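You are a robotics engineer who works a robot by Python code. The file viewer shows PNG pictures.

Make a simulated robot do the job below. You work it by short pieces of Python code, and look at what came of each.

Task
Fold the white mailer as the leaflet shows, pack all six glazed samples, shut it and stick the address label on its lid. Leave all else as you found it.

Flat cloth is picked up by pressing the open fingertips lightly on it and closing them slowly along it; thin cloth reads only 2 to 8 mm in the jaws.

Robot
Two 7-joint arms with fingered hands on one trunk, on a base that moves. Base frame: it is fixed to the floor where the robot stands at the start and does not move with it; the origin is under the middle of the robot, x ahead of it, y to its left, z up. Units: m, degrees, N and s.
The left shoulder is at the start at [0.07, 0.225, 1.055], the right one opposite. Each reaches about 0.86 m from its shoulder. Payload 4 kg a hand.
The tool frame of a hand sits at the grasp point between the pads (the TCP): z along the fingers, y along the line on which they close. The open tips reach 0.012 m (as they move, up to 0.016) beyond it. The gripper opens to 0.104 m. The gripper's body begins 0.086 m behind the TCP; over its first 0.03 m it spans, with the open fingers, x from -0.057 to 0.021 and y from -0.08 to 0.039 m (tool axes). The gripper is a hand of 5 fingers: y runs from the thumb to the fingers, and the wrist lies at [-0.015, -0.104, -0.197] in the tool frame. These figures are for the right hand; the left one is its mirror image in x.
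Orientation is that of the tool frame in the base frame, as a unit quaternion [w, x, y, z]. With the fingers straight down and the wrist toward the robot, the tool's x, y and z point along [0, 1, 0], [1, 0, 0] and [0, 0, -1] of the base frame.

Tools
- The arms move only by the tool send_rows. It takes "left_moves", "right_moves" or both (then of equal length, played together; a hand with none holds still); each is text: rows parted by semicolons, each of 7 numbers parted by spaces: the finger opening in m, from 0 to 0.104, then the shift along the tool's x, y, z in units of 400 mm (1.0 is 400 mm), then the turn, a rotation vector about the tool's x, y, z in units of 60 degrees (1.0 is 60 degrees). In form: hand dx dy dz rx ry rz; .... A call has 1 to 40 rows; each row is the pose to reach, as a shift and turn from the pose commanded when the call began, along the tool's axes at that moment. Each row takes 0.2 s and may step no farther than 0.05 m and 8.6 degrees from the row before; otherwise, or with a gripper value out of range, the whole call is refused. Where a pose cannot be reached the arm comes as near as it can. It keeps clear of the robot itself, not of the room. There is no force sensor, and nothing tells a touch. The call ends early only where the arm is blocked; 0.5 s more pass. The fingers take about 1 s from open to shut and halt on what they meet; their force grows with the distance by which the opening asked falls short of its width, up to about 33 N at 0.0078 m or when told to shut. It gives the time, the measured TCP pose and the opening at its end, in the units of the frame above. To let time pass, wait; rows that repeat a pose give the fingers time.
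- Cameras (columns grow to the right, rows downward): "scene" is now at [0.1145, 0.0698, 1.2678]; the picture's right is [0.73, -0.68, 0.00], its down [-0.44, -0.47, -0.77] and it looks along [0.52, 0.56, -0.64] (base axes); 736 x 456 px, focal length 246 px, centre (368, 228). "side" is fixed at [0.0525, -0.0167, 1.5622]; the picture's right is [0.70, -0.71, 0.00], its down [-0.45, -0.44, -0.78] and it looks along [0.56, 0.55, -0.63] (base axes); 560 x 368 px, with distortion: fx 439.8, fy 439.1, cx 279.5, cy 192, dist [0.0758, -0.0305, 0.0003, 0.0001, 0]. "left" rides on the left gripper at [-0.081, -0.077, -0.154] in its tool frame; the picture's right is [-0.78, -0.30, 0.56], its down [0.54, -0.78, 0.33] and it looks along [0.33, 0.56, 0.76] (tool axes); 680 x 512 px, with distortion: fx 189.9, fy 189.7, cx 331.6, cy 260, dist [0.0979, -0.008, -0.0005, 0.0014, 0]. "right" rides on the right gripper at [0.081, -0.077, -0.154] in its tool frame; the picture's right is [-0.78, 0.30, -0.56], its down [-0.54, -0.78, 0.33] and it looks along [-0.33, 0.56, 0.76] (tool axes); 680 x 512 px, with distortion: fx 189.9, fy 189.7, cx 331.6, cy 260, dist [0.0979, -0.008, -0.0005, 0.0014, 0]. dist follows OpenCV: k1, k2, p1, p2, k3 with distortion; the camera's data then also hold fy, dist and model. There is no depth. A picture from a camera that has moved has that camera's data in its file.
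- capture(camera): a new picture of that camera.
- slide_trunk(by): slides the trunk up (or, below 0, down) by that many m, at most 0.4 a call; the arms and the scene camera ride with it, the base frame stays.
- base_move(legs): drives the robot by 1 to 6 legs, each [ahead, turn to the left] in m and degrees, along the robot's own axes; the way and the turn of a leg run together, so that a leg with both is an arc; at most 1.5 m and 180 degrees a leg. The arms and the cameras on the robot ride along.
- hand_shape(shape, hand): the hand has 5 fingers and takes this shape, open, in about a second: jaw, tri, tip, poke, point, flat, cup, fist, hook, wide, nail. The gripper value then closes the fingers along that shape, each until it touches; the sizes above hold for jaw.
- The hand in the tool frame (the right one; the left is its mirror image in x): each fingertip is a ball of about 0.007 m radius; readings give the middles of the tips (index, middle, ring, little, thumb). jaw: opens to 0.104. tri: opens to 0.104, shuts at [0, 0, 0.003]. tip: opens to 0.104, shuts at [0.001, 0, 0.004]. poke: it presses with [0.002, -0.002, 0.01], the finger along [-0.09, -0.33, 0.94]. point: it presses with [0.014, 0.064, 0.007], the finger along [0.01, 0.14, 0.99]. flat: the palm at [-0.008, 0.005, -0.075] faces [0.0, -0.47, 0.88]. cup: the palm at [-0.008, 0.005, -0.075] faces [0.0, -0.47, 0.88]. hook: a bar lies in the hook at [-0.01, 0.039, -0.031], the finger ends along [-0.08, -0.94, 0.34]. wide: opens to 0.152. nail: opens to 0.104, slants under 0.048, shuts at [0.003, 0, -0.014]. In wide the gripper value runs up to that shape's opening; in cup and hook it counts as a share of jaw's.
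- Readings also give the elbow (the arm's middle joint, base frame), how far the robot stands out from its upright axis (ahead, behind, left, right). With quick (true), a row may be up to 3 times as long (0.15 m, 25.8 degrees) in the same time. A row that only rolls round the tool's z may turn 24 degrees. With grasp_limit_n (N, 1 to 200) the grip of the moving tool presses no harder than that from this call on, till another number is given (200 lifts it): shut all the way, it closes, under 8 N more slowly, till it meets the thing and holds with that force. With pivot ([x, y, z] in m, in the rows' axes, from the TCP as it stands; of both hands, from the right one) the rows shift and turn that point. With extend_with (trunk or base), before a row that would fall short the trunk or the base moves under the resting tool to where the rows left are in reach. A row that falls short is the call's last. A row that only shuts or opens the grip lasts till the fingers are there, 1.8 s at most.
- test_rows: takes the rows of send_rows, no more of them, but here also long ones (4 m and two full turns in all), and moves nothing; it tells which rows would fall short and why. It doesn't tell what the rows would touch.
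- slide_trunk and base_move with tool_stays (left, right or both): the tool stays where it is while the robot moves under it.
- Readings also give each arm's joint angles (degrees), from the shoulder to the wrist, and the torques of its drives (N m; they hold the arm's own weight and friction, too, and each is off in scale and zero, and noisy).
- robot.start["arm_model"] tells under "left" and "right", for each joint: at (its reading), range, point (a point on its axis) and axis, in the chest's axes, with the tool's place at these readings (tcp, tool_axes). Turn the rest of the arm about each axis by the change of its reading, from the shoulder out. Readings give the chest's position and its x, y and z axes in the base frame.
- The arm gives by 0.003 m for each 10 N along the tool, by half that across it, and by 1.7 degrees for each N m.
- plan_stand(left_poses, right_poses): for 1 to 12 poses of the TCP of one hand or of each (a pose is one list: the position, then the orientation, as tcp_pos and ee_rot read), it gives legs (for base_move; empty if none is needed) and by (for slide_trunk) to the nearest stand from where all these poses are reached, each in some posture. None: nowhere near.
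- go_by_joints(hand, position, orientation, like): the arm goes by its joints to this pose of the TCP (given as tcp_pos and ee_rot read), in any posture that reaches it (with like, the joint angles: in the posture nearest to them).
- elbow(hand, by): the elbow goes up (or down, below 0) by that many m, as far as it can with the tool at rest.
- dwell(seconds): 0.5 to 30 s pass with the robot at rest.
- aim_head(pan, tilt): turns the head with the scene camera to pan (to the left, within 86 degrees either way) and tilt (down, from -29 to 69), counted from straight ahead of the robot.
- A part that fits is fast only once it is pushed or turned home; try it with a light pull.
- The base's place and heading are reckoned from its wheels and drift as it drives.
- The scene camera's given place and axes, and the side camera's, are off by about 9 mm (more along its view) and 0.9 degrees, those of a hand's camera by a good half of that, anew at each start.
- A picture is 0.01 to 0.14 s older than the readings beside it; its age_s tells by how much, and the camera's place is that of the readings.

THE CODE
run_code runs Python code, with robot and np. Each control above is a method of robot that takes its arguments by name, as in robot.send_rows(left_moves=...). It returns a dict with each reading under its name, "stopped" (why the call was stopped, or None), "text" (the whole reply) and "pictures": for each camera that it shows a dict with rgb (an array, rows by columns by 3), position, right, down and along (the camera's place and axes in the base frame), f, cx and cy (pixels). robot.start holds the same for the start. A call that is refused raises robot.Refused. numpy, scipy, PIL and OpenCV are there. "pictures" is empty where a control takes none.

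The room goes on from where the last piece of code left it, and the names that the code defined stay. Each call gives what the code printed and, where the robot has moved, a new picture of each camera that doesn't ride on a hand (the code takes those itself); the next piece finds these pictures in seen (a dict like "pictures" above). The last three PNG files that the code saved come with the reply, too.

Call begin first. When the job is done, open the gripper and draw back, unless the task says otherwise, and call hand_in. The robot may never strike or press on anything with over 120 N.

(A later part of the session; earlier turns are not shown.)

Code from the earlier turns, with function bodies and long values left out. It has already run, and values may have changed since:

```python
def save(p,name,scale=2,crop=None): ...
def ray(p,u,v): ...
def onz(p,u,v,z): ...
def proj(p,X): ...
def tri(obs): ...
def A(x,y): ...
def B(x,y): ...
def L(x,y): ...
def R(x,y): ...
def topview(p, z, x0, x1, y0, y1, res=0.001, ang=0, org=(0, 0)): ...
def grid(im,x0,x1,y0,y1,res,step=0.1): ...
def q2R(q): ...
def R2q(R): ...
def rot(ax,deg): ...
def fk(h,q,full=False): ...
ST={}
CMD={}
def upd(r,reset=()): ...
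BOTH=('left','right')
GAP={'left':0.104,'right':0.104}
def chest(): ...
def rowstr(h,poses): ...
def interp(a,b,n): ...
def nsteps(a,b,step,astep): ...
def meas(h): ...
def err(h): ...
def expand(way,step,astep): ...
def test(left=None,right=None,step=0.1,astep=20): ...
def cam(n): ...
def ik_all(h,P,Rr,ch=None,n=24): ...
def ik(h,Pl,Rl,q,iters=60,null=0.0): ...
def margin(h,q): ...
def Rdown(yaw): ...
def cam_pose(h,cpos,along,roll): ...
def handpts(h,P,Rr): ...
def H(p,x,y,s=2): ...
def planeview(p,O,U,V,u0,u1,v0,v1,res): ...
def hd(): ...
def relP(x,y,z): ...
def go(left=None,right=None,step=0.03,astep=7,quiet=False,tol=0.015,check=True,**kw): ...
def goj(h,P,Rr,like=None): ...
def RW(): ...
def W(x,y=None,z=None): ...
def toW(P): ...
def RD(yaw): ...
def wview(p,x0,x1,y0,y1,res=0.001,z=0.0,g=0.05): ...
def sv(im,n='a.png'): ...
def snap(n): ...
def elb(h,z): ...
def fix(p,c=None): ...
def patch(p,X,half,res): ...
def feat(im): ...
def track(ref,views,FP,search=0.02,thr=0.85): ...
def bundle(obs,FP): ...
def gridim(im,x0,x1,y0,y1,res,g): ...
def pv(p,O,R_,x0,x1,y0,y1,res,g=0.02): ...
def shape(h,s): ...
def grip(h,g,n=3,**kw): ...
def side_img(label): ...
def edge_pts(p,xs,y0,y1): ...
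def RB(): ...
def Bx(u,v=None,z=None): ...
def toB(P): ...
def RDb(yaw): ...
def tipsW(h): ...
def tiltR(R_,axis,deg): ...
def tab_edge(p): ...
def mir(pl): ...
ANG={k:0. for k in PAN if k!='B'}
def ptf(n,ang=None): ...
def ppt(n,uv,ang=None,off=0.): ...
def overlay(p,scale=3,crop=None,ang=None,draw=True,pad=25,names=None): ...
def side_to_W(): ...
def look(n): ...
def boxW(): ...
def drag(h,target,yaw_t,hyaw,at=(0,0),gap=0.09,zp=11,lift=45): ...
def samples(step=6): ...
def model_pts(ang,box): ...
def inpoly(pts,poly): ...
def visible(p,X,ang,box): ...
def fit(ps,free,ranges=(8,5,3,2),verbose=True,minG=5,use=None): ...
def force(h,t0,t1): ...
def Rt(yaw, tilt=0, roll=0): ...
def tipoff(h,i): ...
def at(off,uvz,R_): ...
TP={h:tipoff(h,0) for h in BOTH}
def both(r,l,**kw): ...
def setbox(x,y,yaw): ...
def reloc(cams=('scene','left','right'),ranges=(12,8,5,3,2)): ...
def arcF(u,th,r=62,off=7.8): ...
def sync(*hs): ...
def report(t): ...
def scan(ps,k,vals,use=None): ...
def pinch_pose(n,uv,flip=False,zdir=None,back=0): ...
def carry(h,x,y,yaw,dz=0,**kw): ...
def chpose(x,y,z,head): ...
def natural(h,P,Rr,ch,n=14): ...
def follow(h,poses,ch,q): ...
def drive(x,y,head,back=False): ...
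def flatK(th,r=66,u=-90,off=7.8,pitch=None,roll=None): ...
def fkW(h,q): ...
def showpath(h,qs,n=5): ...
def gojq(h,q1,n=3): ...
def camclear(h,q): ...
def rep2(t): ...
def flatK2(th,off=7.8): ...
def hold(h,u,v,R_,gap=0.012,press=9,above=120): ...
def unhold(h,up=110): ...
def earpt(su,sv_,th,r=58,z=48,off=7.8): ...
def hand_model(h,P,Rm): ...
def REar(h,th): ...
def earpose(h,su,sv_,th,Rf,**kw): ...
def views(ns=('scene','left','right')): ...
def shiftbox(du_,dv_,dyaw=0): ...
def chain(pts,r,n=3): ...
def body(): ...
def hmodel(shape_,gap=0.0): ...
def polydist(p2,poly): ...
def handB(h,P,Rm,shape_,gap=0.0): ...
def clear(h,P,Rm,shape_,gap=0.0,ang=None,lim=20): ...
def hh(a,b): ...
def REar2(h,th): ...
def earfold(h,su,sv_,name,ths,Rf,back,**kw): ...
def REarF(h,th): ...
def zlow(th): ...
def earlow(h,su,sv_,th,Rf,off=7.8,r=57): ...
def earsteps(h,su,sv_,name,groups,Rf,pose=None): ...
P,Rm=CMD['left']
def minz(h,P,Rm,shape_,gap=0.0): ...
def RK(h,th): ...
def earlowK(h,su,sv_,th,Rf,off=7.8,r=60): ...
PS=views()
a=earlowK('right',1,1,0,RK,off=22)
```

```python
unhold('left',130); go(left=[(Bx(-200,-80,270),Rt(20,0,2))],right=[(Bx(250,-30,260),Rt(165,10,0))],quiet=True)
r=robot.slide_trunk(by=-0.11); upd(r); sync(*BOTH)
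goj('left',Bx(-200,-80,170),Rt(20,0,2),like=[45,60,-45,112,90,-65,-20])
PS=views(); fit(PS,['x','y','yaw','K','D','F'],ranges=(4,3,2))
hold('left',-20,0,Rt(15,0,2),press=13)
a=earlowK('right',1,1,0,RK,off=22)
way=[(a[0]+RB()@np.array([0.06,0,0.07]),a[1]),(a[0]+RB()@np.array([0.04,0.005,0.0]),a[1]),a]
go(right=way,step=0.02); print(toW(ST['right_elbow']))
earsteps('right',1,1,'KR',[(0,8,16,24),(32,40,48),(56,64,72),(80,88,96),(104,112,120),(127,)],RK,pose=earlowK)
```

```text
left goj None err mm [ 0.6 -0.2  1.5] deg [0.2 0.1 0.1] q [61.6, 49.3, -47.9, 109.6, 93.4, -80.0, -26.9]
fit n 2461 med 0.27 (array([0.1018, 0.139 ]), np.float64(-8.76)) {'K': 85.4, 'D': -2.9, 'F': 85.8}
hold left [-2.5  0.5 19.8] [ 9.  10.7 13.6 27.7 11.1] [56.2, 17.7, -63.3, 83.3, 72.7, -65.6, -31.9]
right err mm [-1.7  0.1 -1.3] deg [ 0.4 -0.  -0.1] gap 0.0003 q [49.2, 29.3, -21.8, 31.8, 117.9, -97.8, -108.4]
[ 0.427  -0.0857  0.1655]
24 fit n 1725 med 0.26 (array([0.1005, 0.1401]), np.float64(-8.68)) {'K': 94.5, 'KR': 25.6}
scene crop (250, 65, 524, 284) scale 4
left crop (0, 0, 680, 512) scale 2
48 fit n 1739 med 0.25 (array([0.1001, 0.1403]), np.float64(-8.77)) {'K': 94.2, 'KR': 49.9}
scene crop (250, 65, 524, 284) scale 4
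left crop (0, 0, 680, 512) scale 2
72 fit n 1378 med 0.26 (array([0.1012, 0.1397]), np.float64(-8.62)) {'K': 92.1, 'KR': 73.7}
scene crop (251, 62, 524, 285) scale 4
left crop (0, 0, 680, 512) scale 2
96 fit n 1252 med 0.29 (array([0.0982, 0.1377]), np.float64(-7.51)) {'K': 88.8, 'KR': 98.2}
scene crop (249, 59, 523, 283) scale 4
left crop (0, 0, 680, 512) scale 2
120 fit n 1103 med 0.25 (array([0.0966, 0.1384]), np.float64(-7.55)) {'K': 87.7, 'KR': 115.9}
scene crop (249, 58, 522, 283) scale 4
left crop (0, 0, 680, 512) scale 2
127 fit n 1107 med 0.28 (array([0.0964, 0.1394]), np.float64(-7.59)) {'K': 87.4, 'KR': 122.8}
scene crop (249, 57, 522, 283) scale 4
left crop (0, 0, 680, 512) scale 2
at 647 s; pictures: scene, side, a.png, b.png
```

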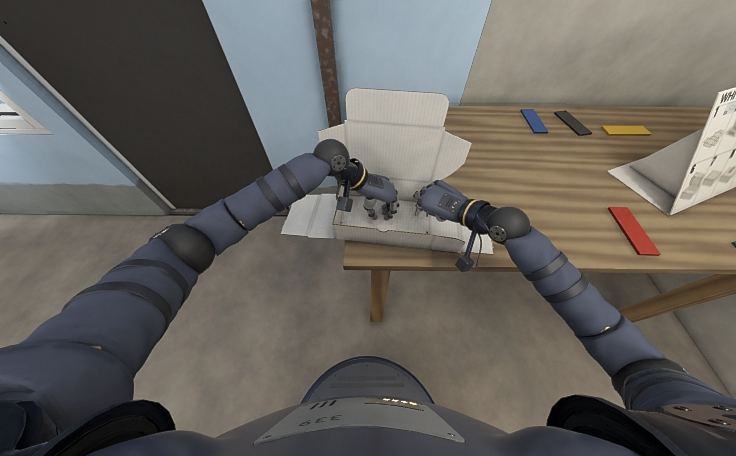

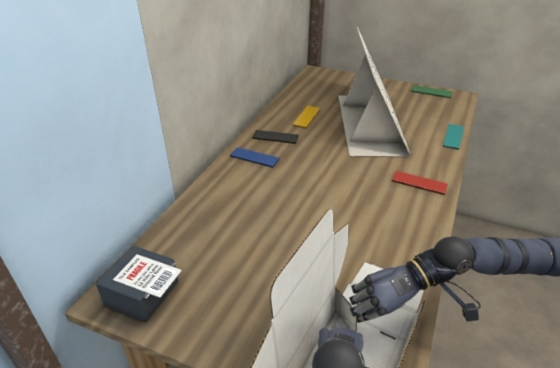

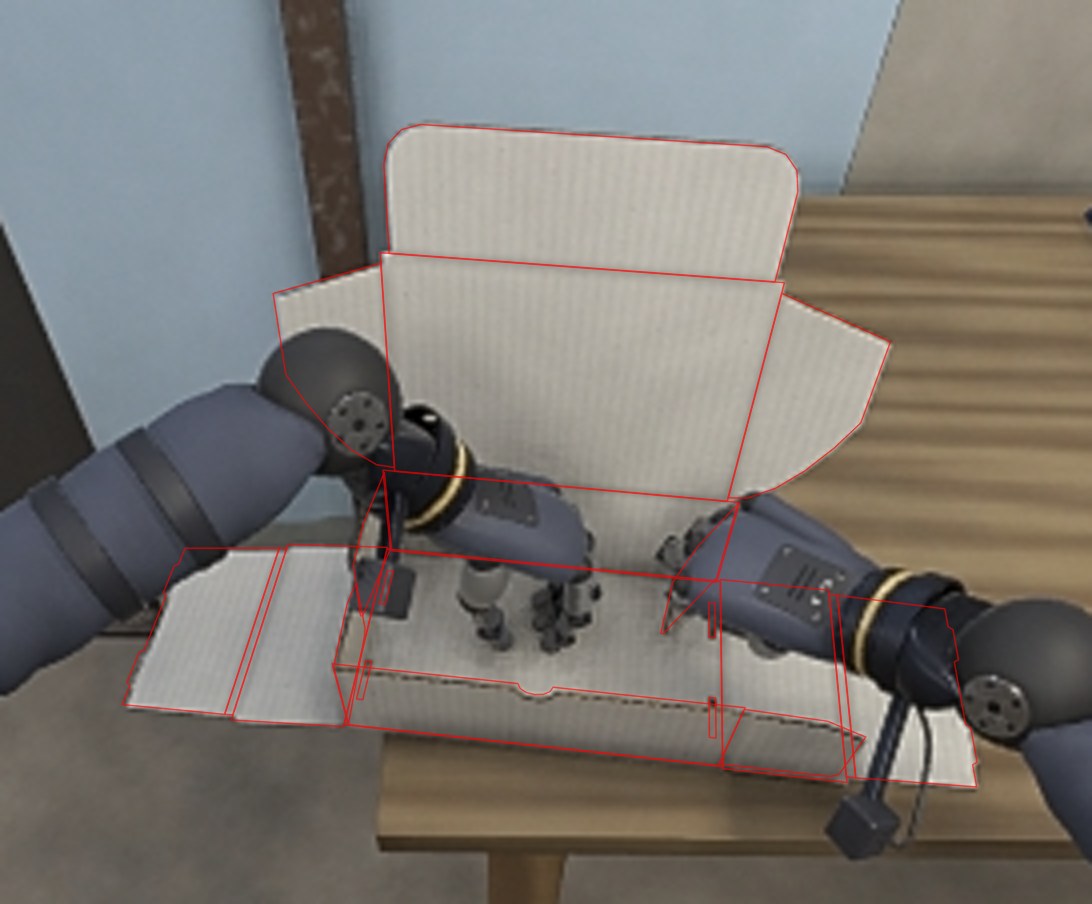

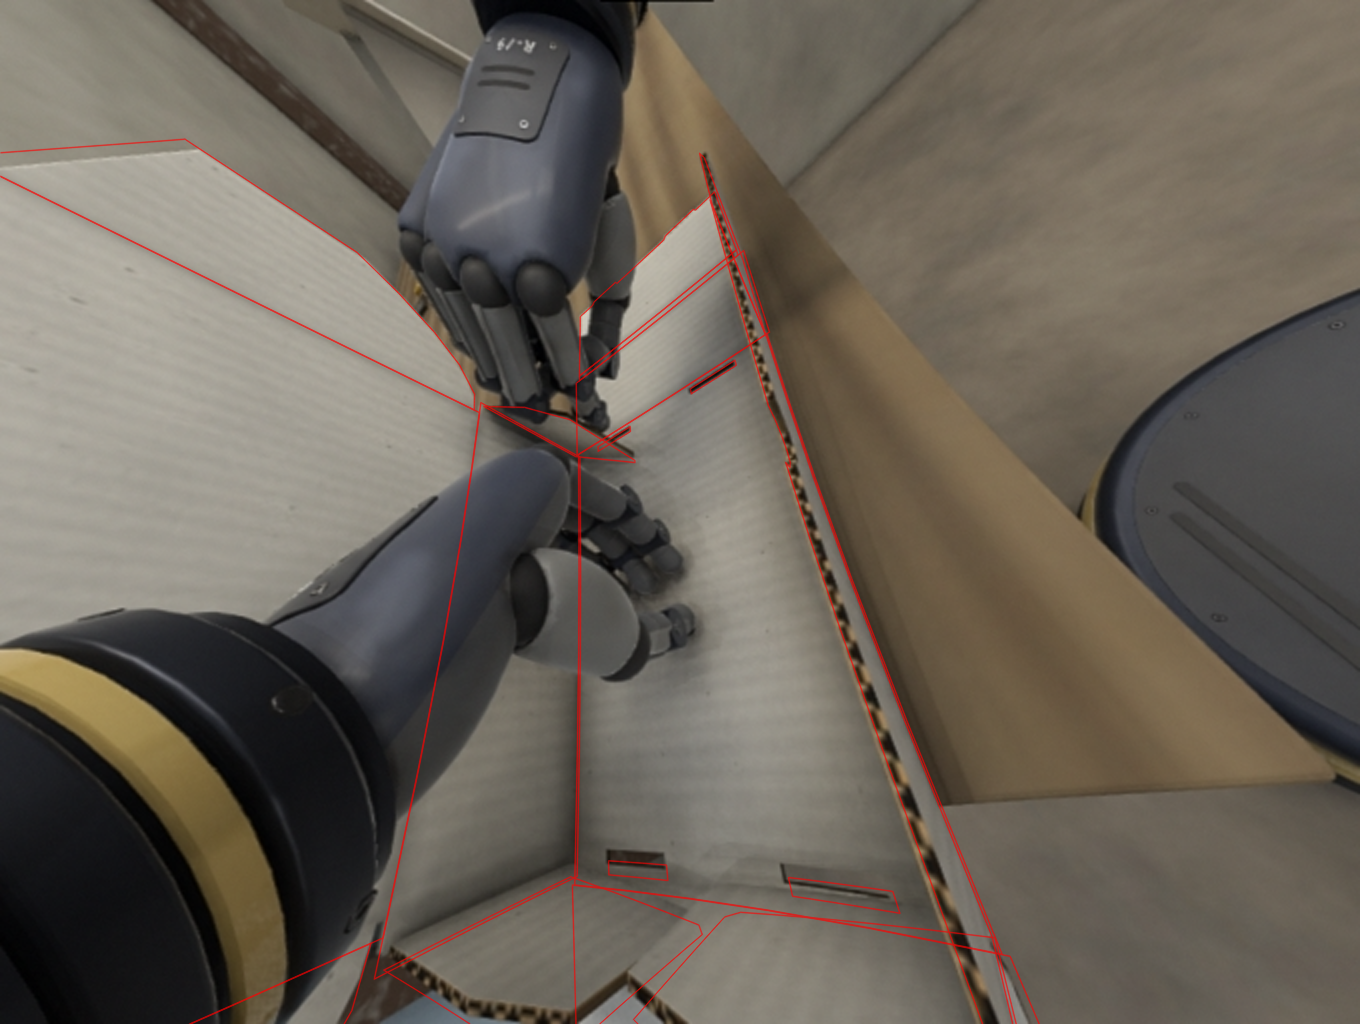

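```python
earsteps('right',1,1,'KR',[(131,)],RK,pose=earlowK)
go(right=[earlowK('right',1,1,t,RK) for t in (120,108,96,84,72)],step=0.007,astep=5,quiet=True)
P,Rm=CMD['right']; go(right=[(P+RB()@np.array([0.025,-0.005,0.02]),Rm),(P+RB()@np.array([0.06,-0.02,0.10]),Rm)],step=0.015,quiet=True)
PS=views(); print(scan(PS,'KR',np.arange(60,115,1.))); fit(PS,['x','y','yaw','K','D','F','KR'],ranges=(4,3,2))
def zlow(th): return float(np.interp(th,[20,60,90,130],[22,24,26,26]))
def REarF(h,th):
    yaw=float(np.interp(th,[0,90,130],[62,12,0])); tilt=float(np.interp(th,[0,90,130],[42,42,35])); roll=float(np.interp(th,[0,50,130],[0,5,14]))
    return Rt(yaw,tilt,roll) if h=='left' else Rt(180-yaw,tilt,-roll)
for th in (0,24,45,70,90,110,130): print(th,clear('right',*earlow('right',1,-1,th,REarF),'poke',ang={'FR':th}), hh((*meas('left'),'jaw',0.012),(*earlow('right',1,-1,th,REarF),'poke')))
a=earlow('right',1,-1,0,REarF,off=25)
test(right=[(a[0]+[0,0,0.08],a[1]),a]+[earlow('right',1,-1,t,REarF) for t in range(0,131,10)])
sv(overlay(PS[0],4,pad=30))
```

```text
131 fit n 1118 med 0.27 (array([0.0968, 0.1394]), np.float64(-7.55)) {'K': 85.9, 'KR': 127.0}
scene crop (249, 55, 522, 283) scale 4
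left crop (0, 0, 680, 512) scale 2
84.0
fit n 1762 med 0.28 (array([0.0969, 0.1396]), np.float64(-7.57)) {'K': 84.5, 'D': -1.3, 'F': 85.0, 'KR': 85.5}
0 {'index-FR': -2, 'index-SR': 13, 'rest-FR': 1} (162, 'index', 'index')
24 {'index-FR': -2, 'index-SR': 12, 'rest-FR': 3} (150, 'index', 'index')
45 {'index-FR': -1, 'index-SR': 14, 'rest-FR': 5} (135, 'index', 'index')
70 {'index-FR': -1, 'index-SR': 15, 'rest-FR': 8} (113, 'index', 'index')
90 {'index-B': 17, 'index-FR': 0, 'index-KR': 18, 'index-SR': 16, 'rest-FR': 10} (94, 'index', 'index')
110 {'index-B': 16, 'index-FR': 1, 'index-SR': 20, 'rest-FR': 9, 'rest-KR': 7} (72, 'body', 'rest')
130 {'body-FR': 20, 'index-B': 16, 'index-FR': 1, 'rest-FR': 8, 'rest-KR': 5, 'thumb-FR': 14} (52, 'body', 'rest')
right hand would fall short: row 3 (row 3: joint 4 at its end (1 is at the shoulder); short by 0.008 m and 3.0 degrees; another posture of the arm reaches the last pose; with extend_with the robot looks for a place from which the rows are in reach)
right fingertips at the last pose, as now bent (base frame): [[0.525, 0.16, 0.806], [0.557, 0.168, 0.847], [0.563, 0.183, 0.855], [0.566, 0.195, 0.86], [0.554, 0.153, 0.839]]
scene crop (249, 55, 522, 283) scale 4
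at 654 s; pictures: scene, side, b.png, a.png
```

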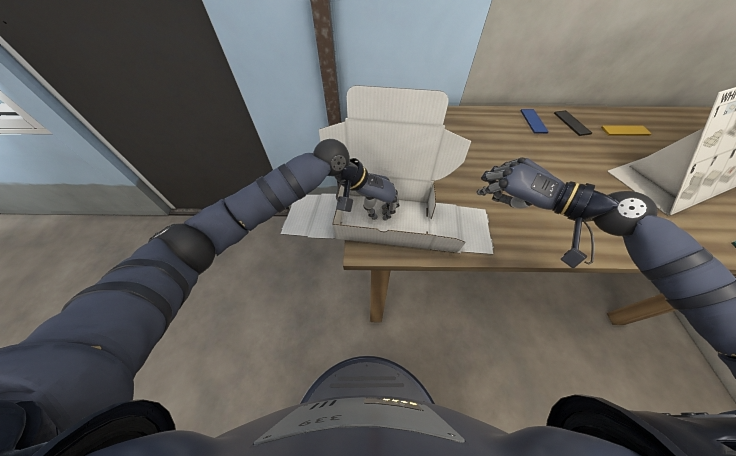

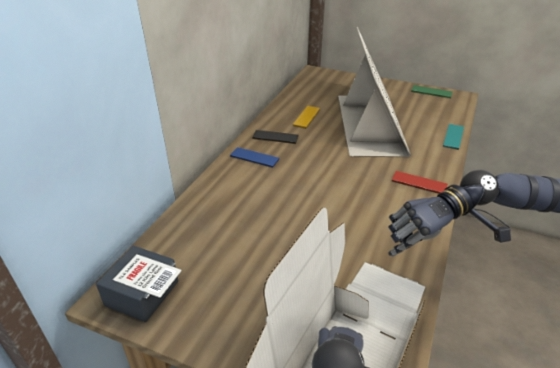

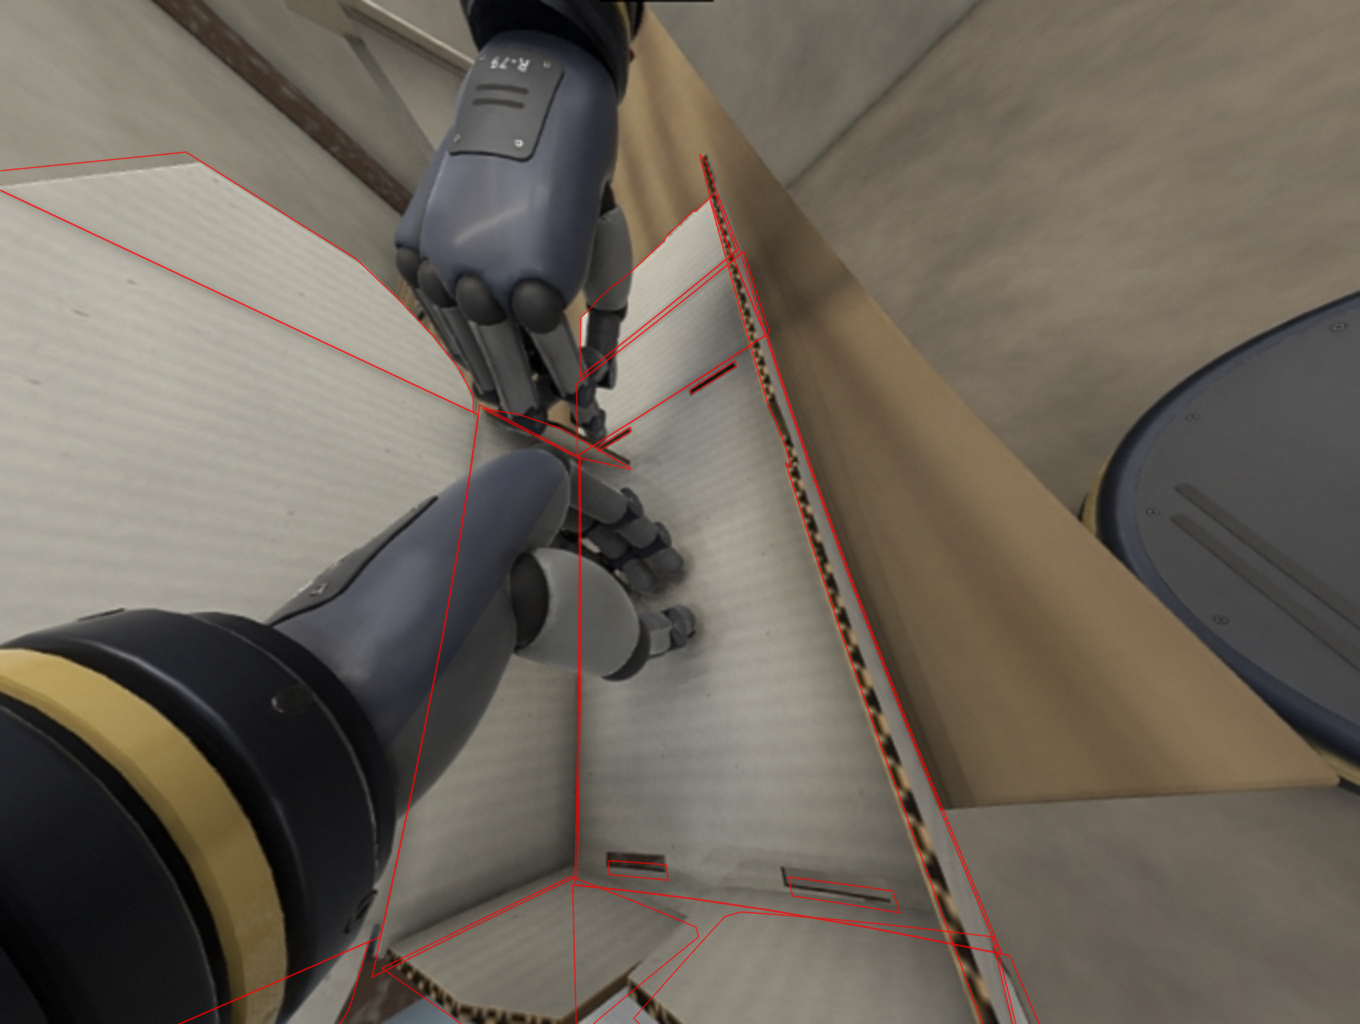

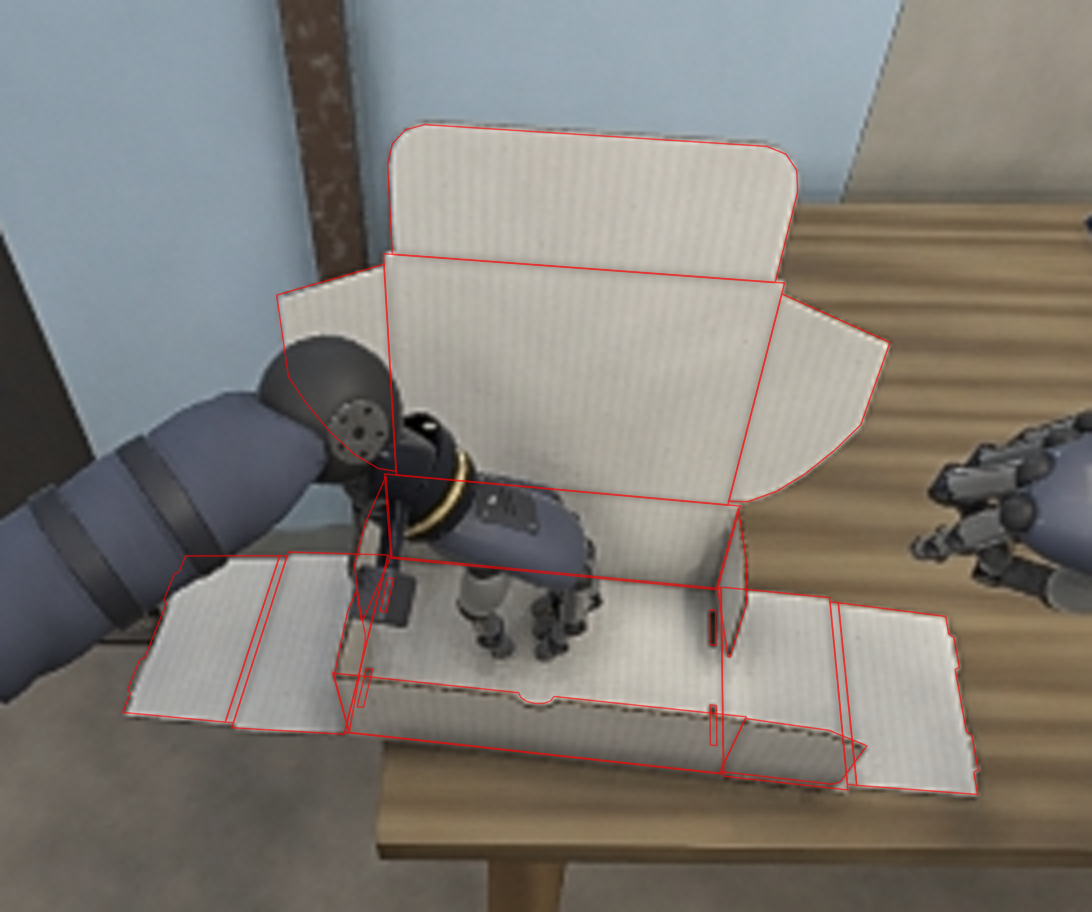

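```python
def REarF(h,th):
    yaw=float(np.interp(th,[0,90,130],[52,12,0])); tilt=float(np.interp(th,[0,90,130],[46,42,35])); roll=float(np.interp(th,[0,50,130],[4,6,14]))
    return Rt(yaw,tilt,roll) if h=='left' else Rt(180-yaw,tilt,-roll)
a=earlow('right',1,-1,0,REarF,off=25)
print(clear('right',*earlow('right',1,-1,0,REarF),'poke'),minz('right',*a,'poke'))
go(right=[(a[0]+RB()@np.array([0.075,0.02,0.05]),a[1]),(a[0]+RB()@np.array([0.05,-0.005,0.01]),a[1]),a],step=0.02)
ok=earsteps('right',1,-1,'FR',[(0,8,16,24),(32,40,48),(56,64,72),(80,88,96),(104,112,120),(126,130)],REarF)
if ok:
    go(right=[earlow('right',1,-1,t,REarF) for t in (120,108,96,84,72)],step=0.007,astep=5,quiet=True)
    P,Rm=CMD['right']; go(right=[(P+RB()@np.array([0.025,-0.01,0.015]),Rm),(P+RB()@np.array([0.06,0.0,0.10]),Rm)],step=0.015,quiet=True)
    PS=views(); print(scan(PS,'FR',np.arange(60,115,1.))); fit(PS,['x','y','yaw','K','D','F','FR','KR'],ranges=(4,3,2))
    sv(overlay(PS[0],4,pad=30))
```

```text
{'index-FR': -3, 'index-SR': 13, 'rest-FR': 2} {'body': 34, 'index': 13, 'rest': 39, 'thumb': 17}
right err mm [-2.1  0.9 -1.7] deg [ 0.   0.2 -0.2] gap 0.0003 q [-36.9, 42.9, -1.6, 128.5, 108.8, -0.3, -79.4]
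24 fit n 1500 med 0.26 (array([0.0962, 0.1398]), np.float64(-7.68)) {'F': 90.0, 'FR': -1.1}
scene crop (249, 55, 522, 283) scale 4
left crop (0, 0, 680, 512) scale 2
48 fit n 1431 med 0.25 (array([0.0962, 0.1395]), np.float64(-7.59)) {'F': 90.5, 'FR': 51.0}
scene crop (249, 55, 522, 283) scale 4
left crop (0, 0, 680, 512) scale 2
72 fit n 1586 med 0.22 (array([0.0968, 0.1397]), np.float64(-7.55)) {'F': 89.8, 'FR': 73.9}
scene crop (249, 55, 523, 283) scale 4
left crop (0, 0, 680, 512) scale 2
96 fit n 1427 med 0.25 (array([0.0971, 0.1396]), np.float64(-7.54)) {'F': 88.7, 'FR': 98.7}
scene crop (249, 55, 523, 283) scale 4
left crop (0, 0, 680, 512) scale 2
120 fit n 1423 med 0.26 (array([0.0968, 0.1395]), np.float64(-7.55)) {'F': 88.4, 'FR': 119.5}
scene crop (249, 55, 523, 283) scale 4
left crop (0, 0, 680, 512) scale 2
130 fit n 1331 med 0.25 (array([0.0969, 0.1394]), np.float64(-7.59)) {'F': 84.5, 'FR': 127.7}
scene crop (249, 55, 523, 283) scale 4
left crop (0, 0, 680, 512) scale 2
88.0
fit n 1693 med 0.25 (array([0.0966, 0.1383]), np.float64(-7.61)) {'K': 84.5, 'D': -1.9, 'F': 84.7, 'FR': 85.4, 'KR': 86.7}
scene crop (249, 54, 523, 283) scale 4
at 673 s; pictures: scene, side, b.png, a.png
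```

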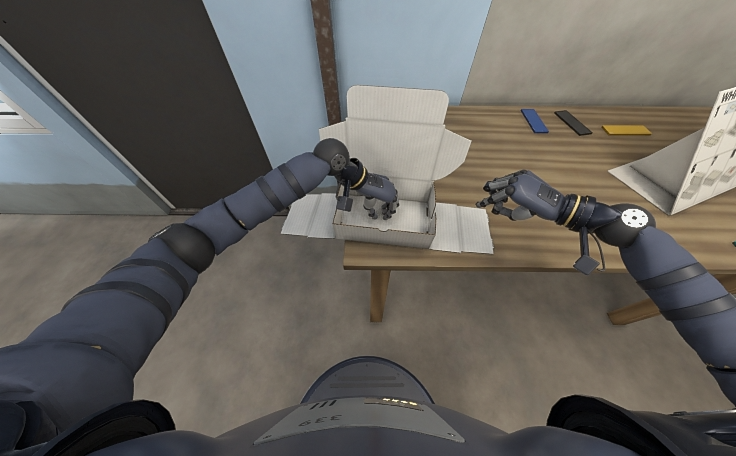

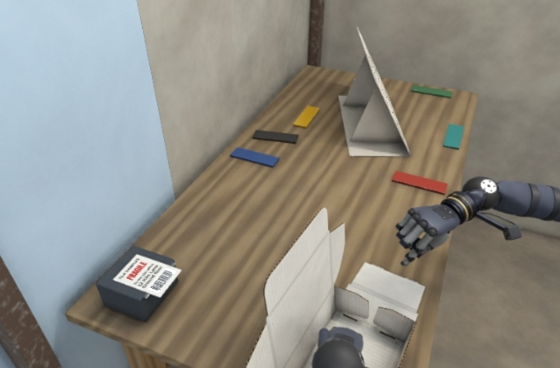

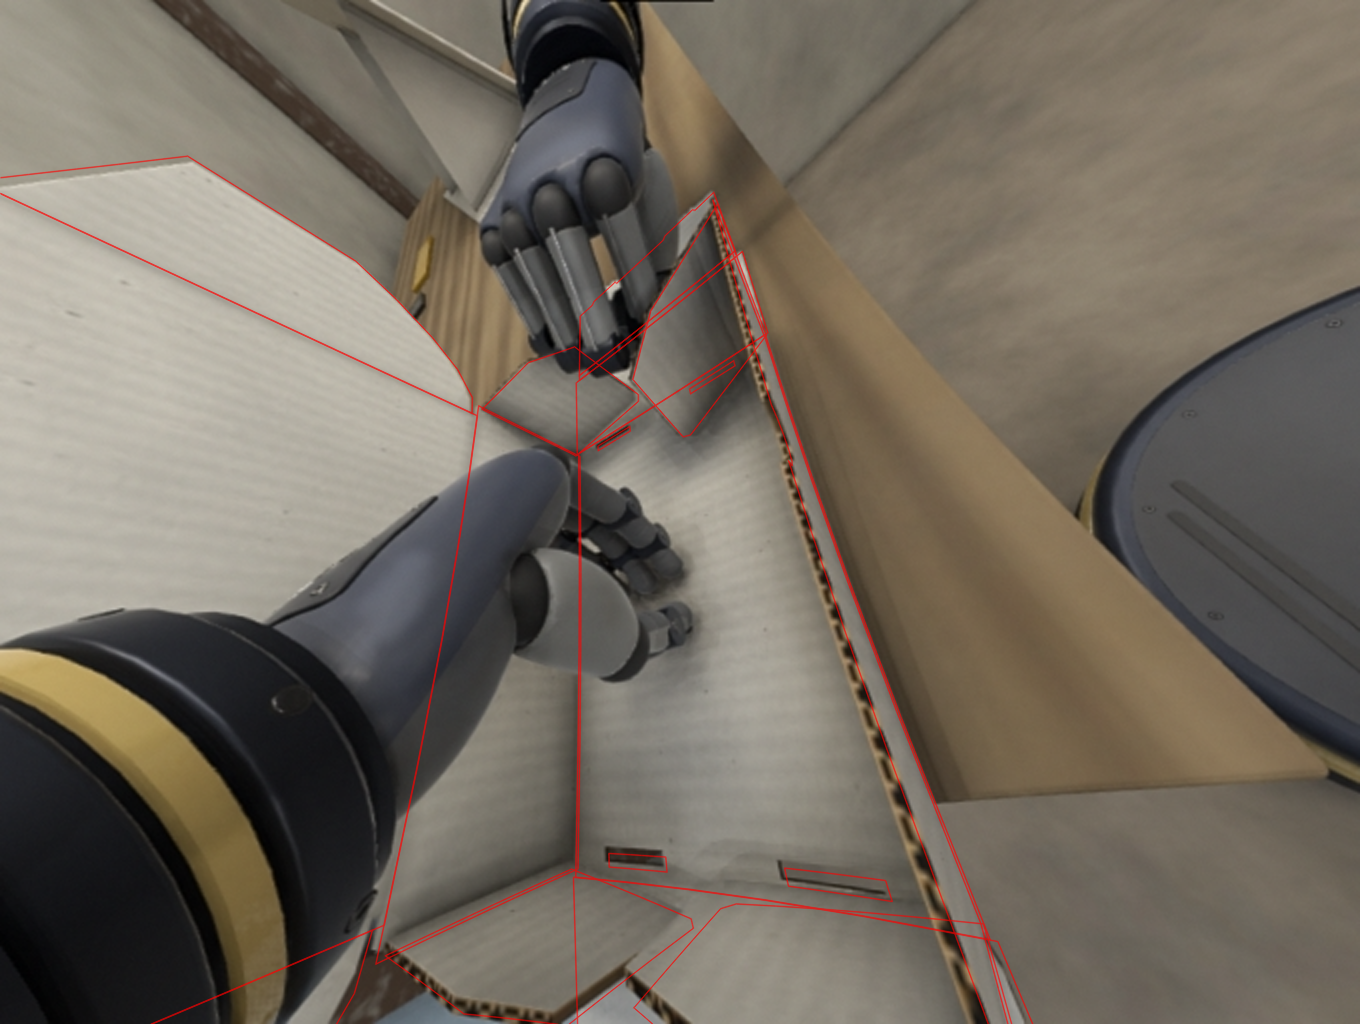

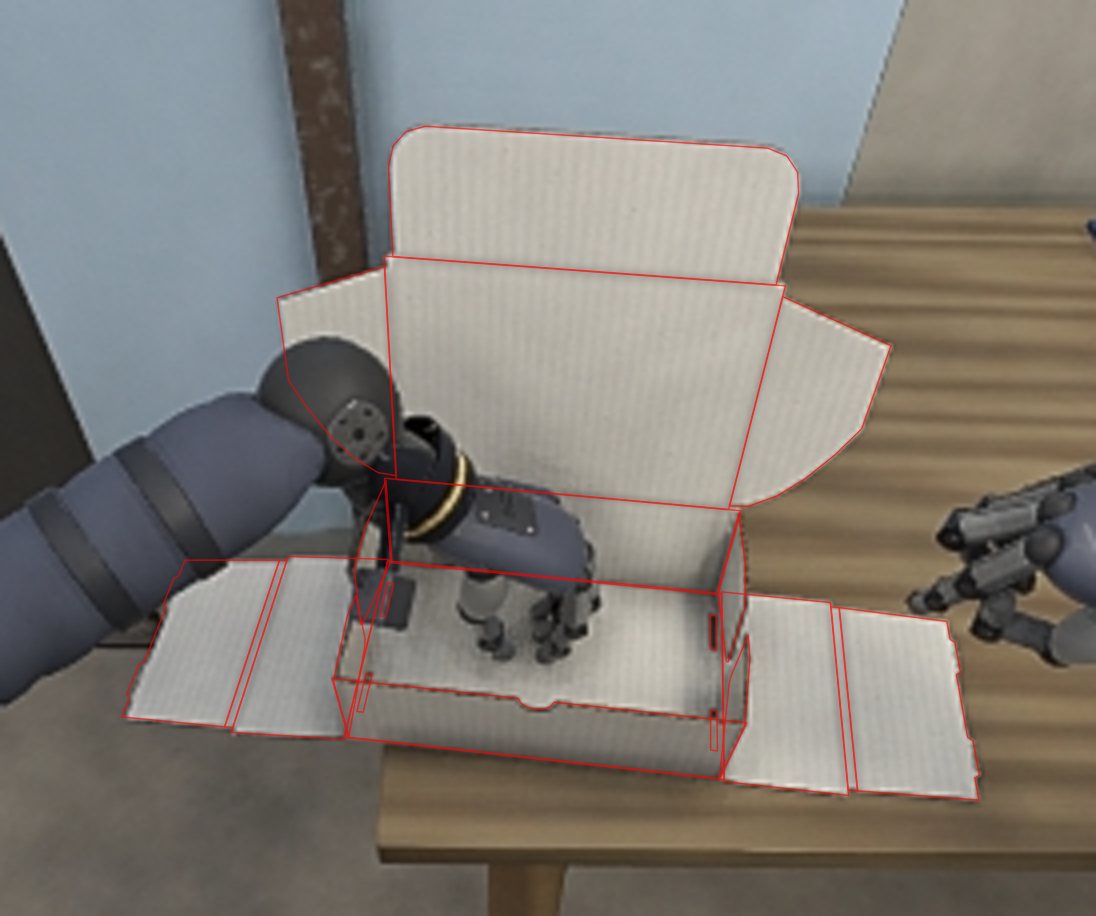

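```python
unhold('left',130); go(left=[(Bx(-300,-20,150),Rt(5,15,0))],quiet=True)
shape('left','nail'); grip('left',0.046,2); TH={'left':tipoff('left',4)}
go(right=[(Bx(200,-30,160),Rt(165,0,-2))],quiet=True); shape('right','jaw'); grip('right',0.012,2)
PS=views(); fit(PS,['x','y','yaw','K','D','F','SL'],ranges=(4,3,2)); fit(PS,['FL','KL','FR','KR'],ranges=(4,3,2))
hold('right',35,0,Rt(168,0,-2),press=13)
def sideang(sd,S,ph): return {'S'+sd:S,'P'+sd:min(ph/2,90),'I'+sd:ph-min(ph/2,90)}
def sidept(sd,S,ph,uc=263,v=-8,off=7.8):
    su=-1 if sd=='L' else 1
    return ppt('I'+sd,[(su*uc,v)],{**ANG,**sideang(sd,S,ph)},-off)[0]
RS=Rt(3,25,0)
def phel(S): return float(np.clip(0.9*(S+6),0,34))
for S_ in (-6,10,30,50,70,90):
    pose=at(TH['left'],sidept('L',S_,phel(S_)),RS)
    print(S_,sidept('L',S_,phel(S_)).round(0),clear('left',*pose,'nail',0.046,ang=sideang('L',S_,phel(S_))),hh((*pose,'nail',0.046),(*meas('right'),'jaw',0.012)))
a=sidept('L',ANG['SL'],0,off=14)
test(left=[at(TH['left'],a+[-45,0,70],RS),at(TH['left'],a+[-45,0,0],RS),at(TH['left'],a,RS)]+[at(TH['left'],sidept('L',s,phel(s)),RS) for s in range(0,91,10)])
```

```text
fit n 2461 med 0.3 (array([0.097 , 0.1384]), np.float64(-7.56)) {'K': 83.9, 'D': -1.4, 'F': 85.7, 'SL': -6.5}
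fit n 2453 med 0.3 (array([0.097 , 0.1384]), np.float64(-7.56)) {'FL': 89.3, 'KL': 84.0, 'FR': 85.3, 'KR': 87.9}
hold right [ 3.2  0.  21.7] [10.6  9.1 12.1 27.2 10.3] [45.3, 34.9, -51.2, 98.4, 68.9, -67.4, -25.2]
-6 [-261.   -8.  -22.] {'index-SL': 6, 'index-PL': 3, 'index-IL': 2, 'rest-IL': 9, 'thumb-IL': -1} (173, 'index', 'index')
10 [-259.   -8.   34.] {'rest-IL': 19, 'thumb-IL': -1} (170, 'index', 'index')
30 [-225.   -8.   93.] {'rest-IL': 16, 'thumb-IL': -1} (141, 'index', 'body')
50 [-186.   -8.  124.] {'rest-IL': 14, 'thumb-IL': -1} (114, 'index', 'body')
70 [-140.   -8.  139.] {'rest-IL': 14, 'thumb-IL': -1} (86, 'index', 'body')
90 [-91.  -8. 137.] {'rest-IL': 16, 'thumb-IL': -1} (56, 'index', 'body')
every row is in reach
left fingertips at the last pose, as now bent (base frame): [[0.4, 0.15, 0.945], [0.354, 0.146, 0.961], [0.343, 0.159, 0.967], [0.336, 0.168, 0.973], [0.347, 0.133, 0.92]]
at 693 s; pictures: scene, side
```

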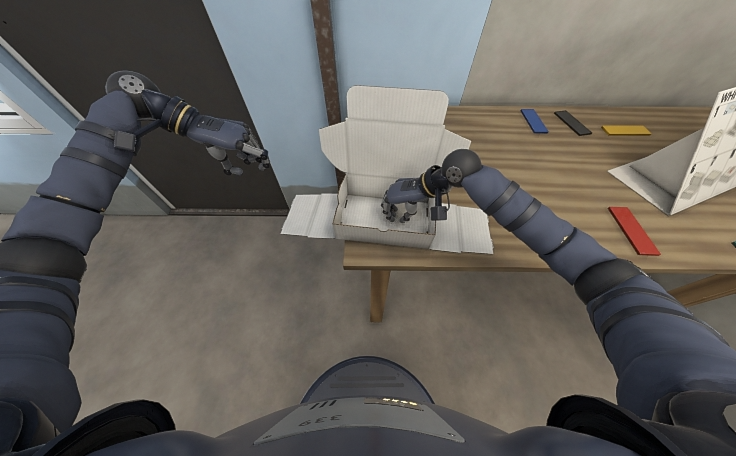

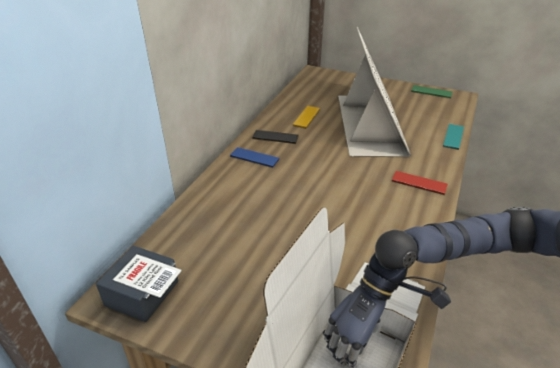

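```python
def RSf(h,S): 
    t=float(np.interp(S,[0,40],[35,25])); return Rt(3,t,0) if h=='left' else Rt(177,t,0)
a=sidept('L',ANG['SL'],0,off=14,uc=262)
go(left=[at(TH['left'],a+[-45,0,70],RSf('left',0)),at(TH['left'],a+[-45,0,0],RSf('left',0))],step=0.02,quiet=True)
go(left=[at(TH['left'],a,RSf('left',0))],step=0.008,quiet=True)
def sidefit(sd,S,ph,ns=('scene','left','right'),rS=14,rp=30):
    ANG.update(sideang(sd,S,ph)); PS=views(ns)
    scan(PS,'S'+sd,np.arange(S-rS,min(S+rS,96),1.),use=['S'+sd])
    i0=ANG['I'+sd]; scan(PS,'I'+sd,np.arange(i0-rp,i0+rp,1.5))
    fit(PS,['x','y','yaw','S'+sd,'I'+sd,'F','K'],ranges=(5,3,2)); print('   phi',round(ANG['P'+sd]+ANG['I'+sd],1))
    return PS
go(left=[at(TH['left'],sidept('L',s,phel(s),uc=262),RSf('left',s)) for s in (-6,0,6,12,18,24,30,35,40)],step=0.007,quiet=True)
PS=sidefit('L',40,34)
sv(overlay(PS[0],4,pad=30)); sv(overlay(PS[1],2,crop=(0,0,680,512)),'b.png'); sv(overlay(PS[2],2,crop=(0,0,680,512)),'c.png')
```

```text
fit n 1467 med 0.26 (array([0.0971, 0.1382]), np.float64(-7.6)) {'SL': 51.2, 'IL': -7.5, 'F': 85.1, 'K': 83.8}
   phi 9.5
scene crop (260, 54, 523, 283) scale 4
left crop (0, 0, 680, 512) scale 2
right crop (0, 0, 680, 512) scale 2
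at 703 s; pictures: scene, side, a.png, b.png, c.png
```

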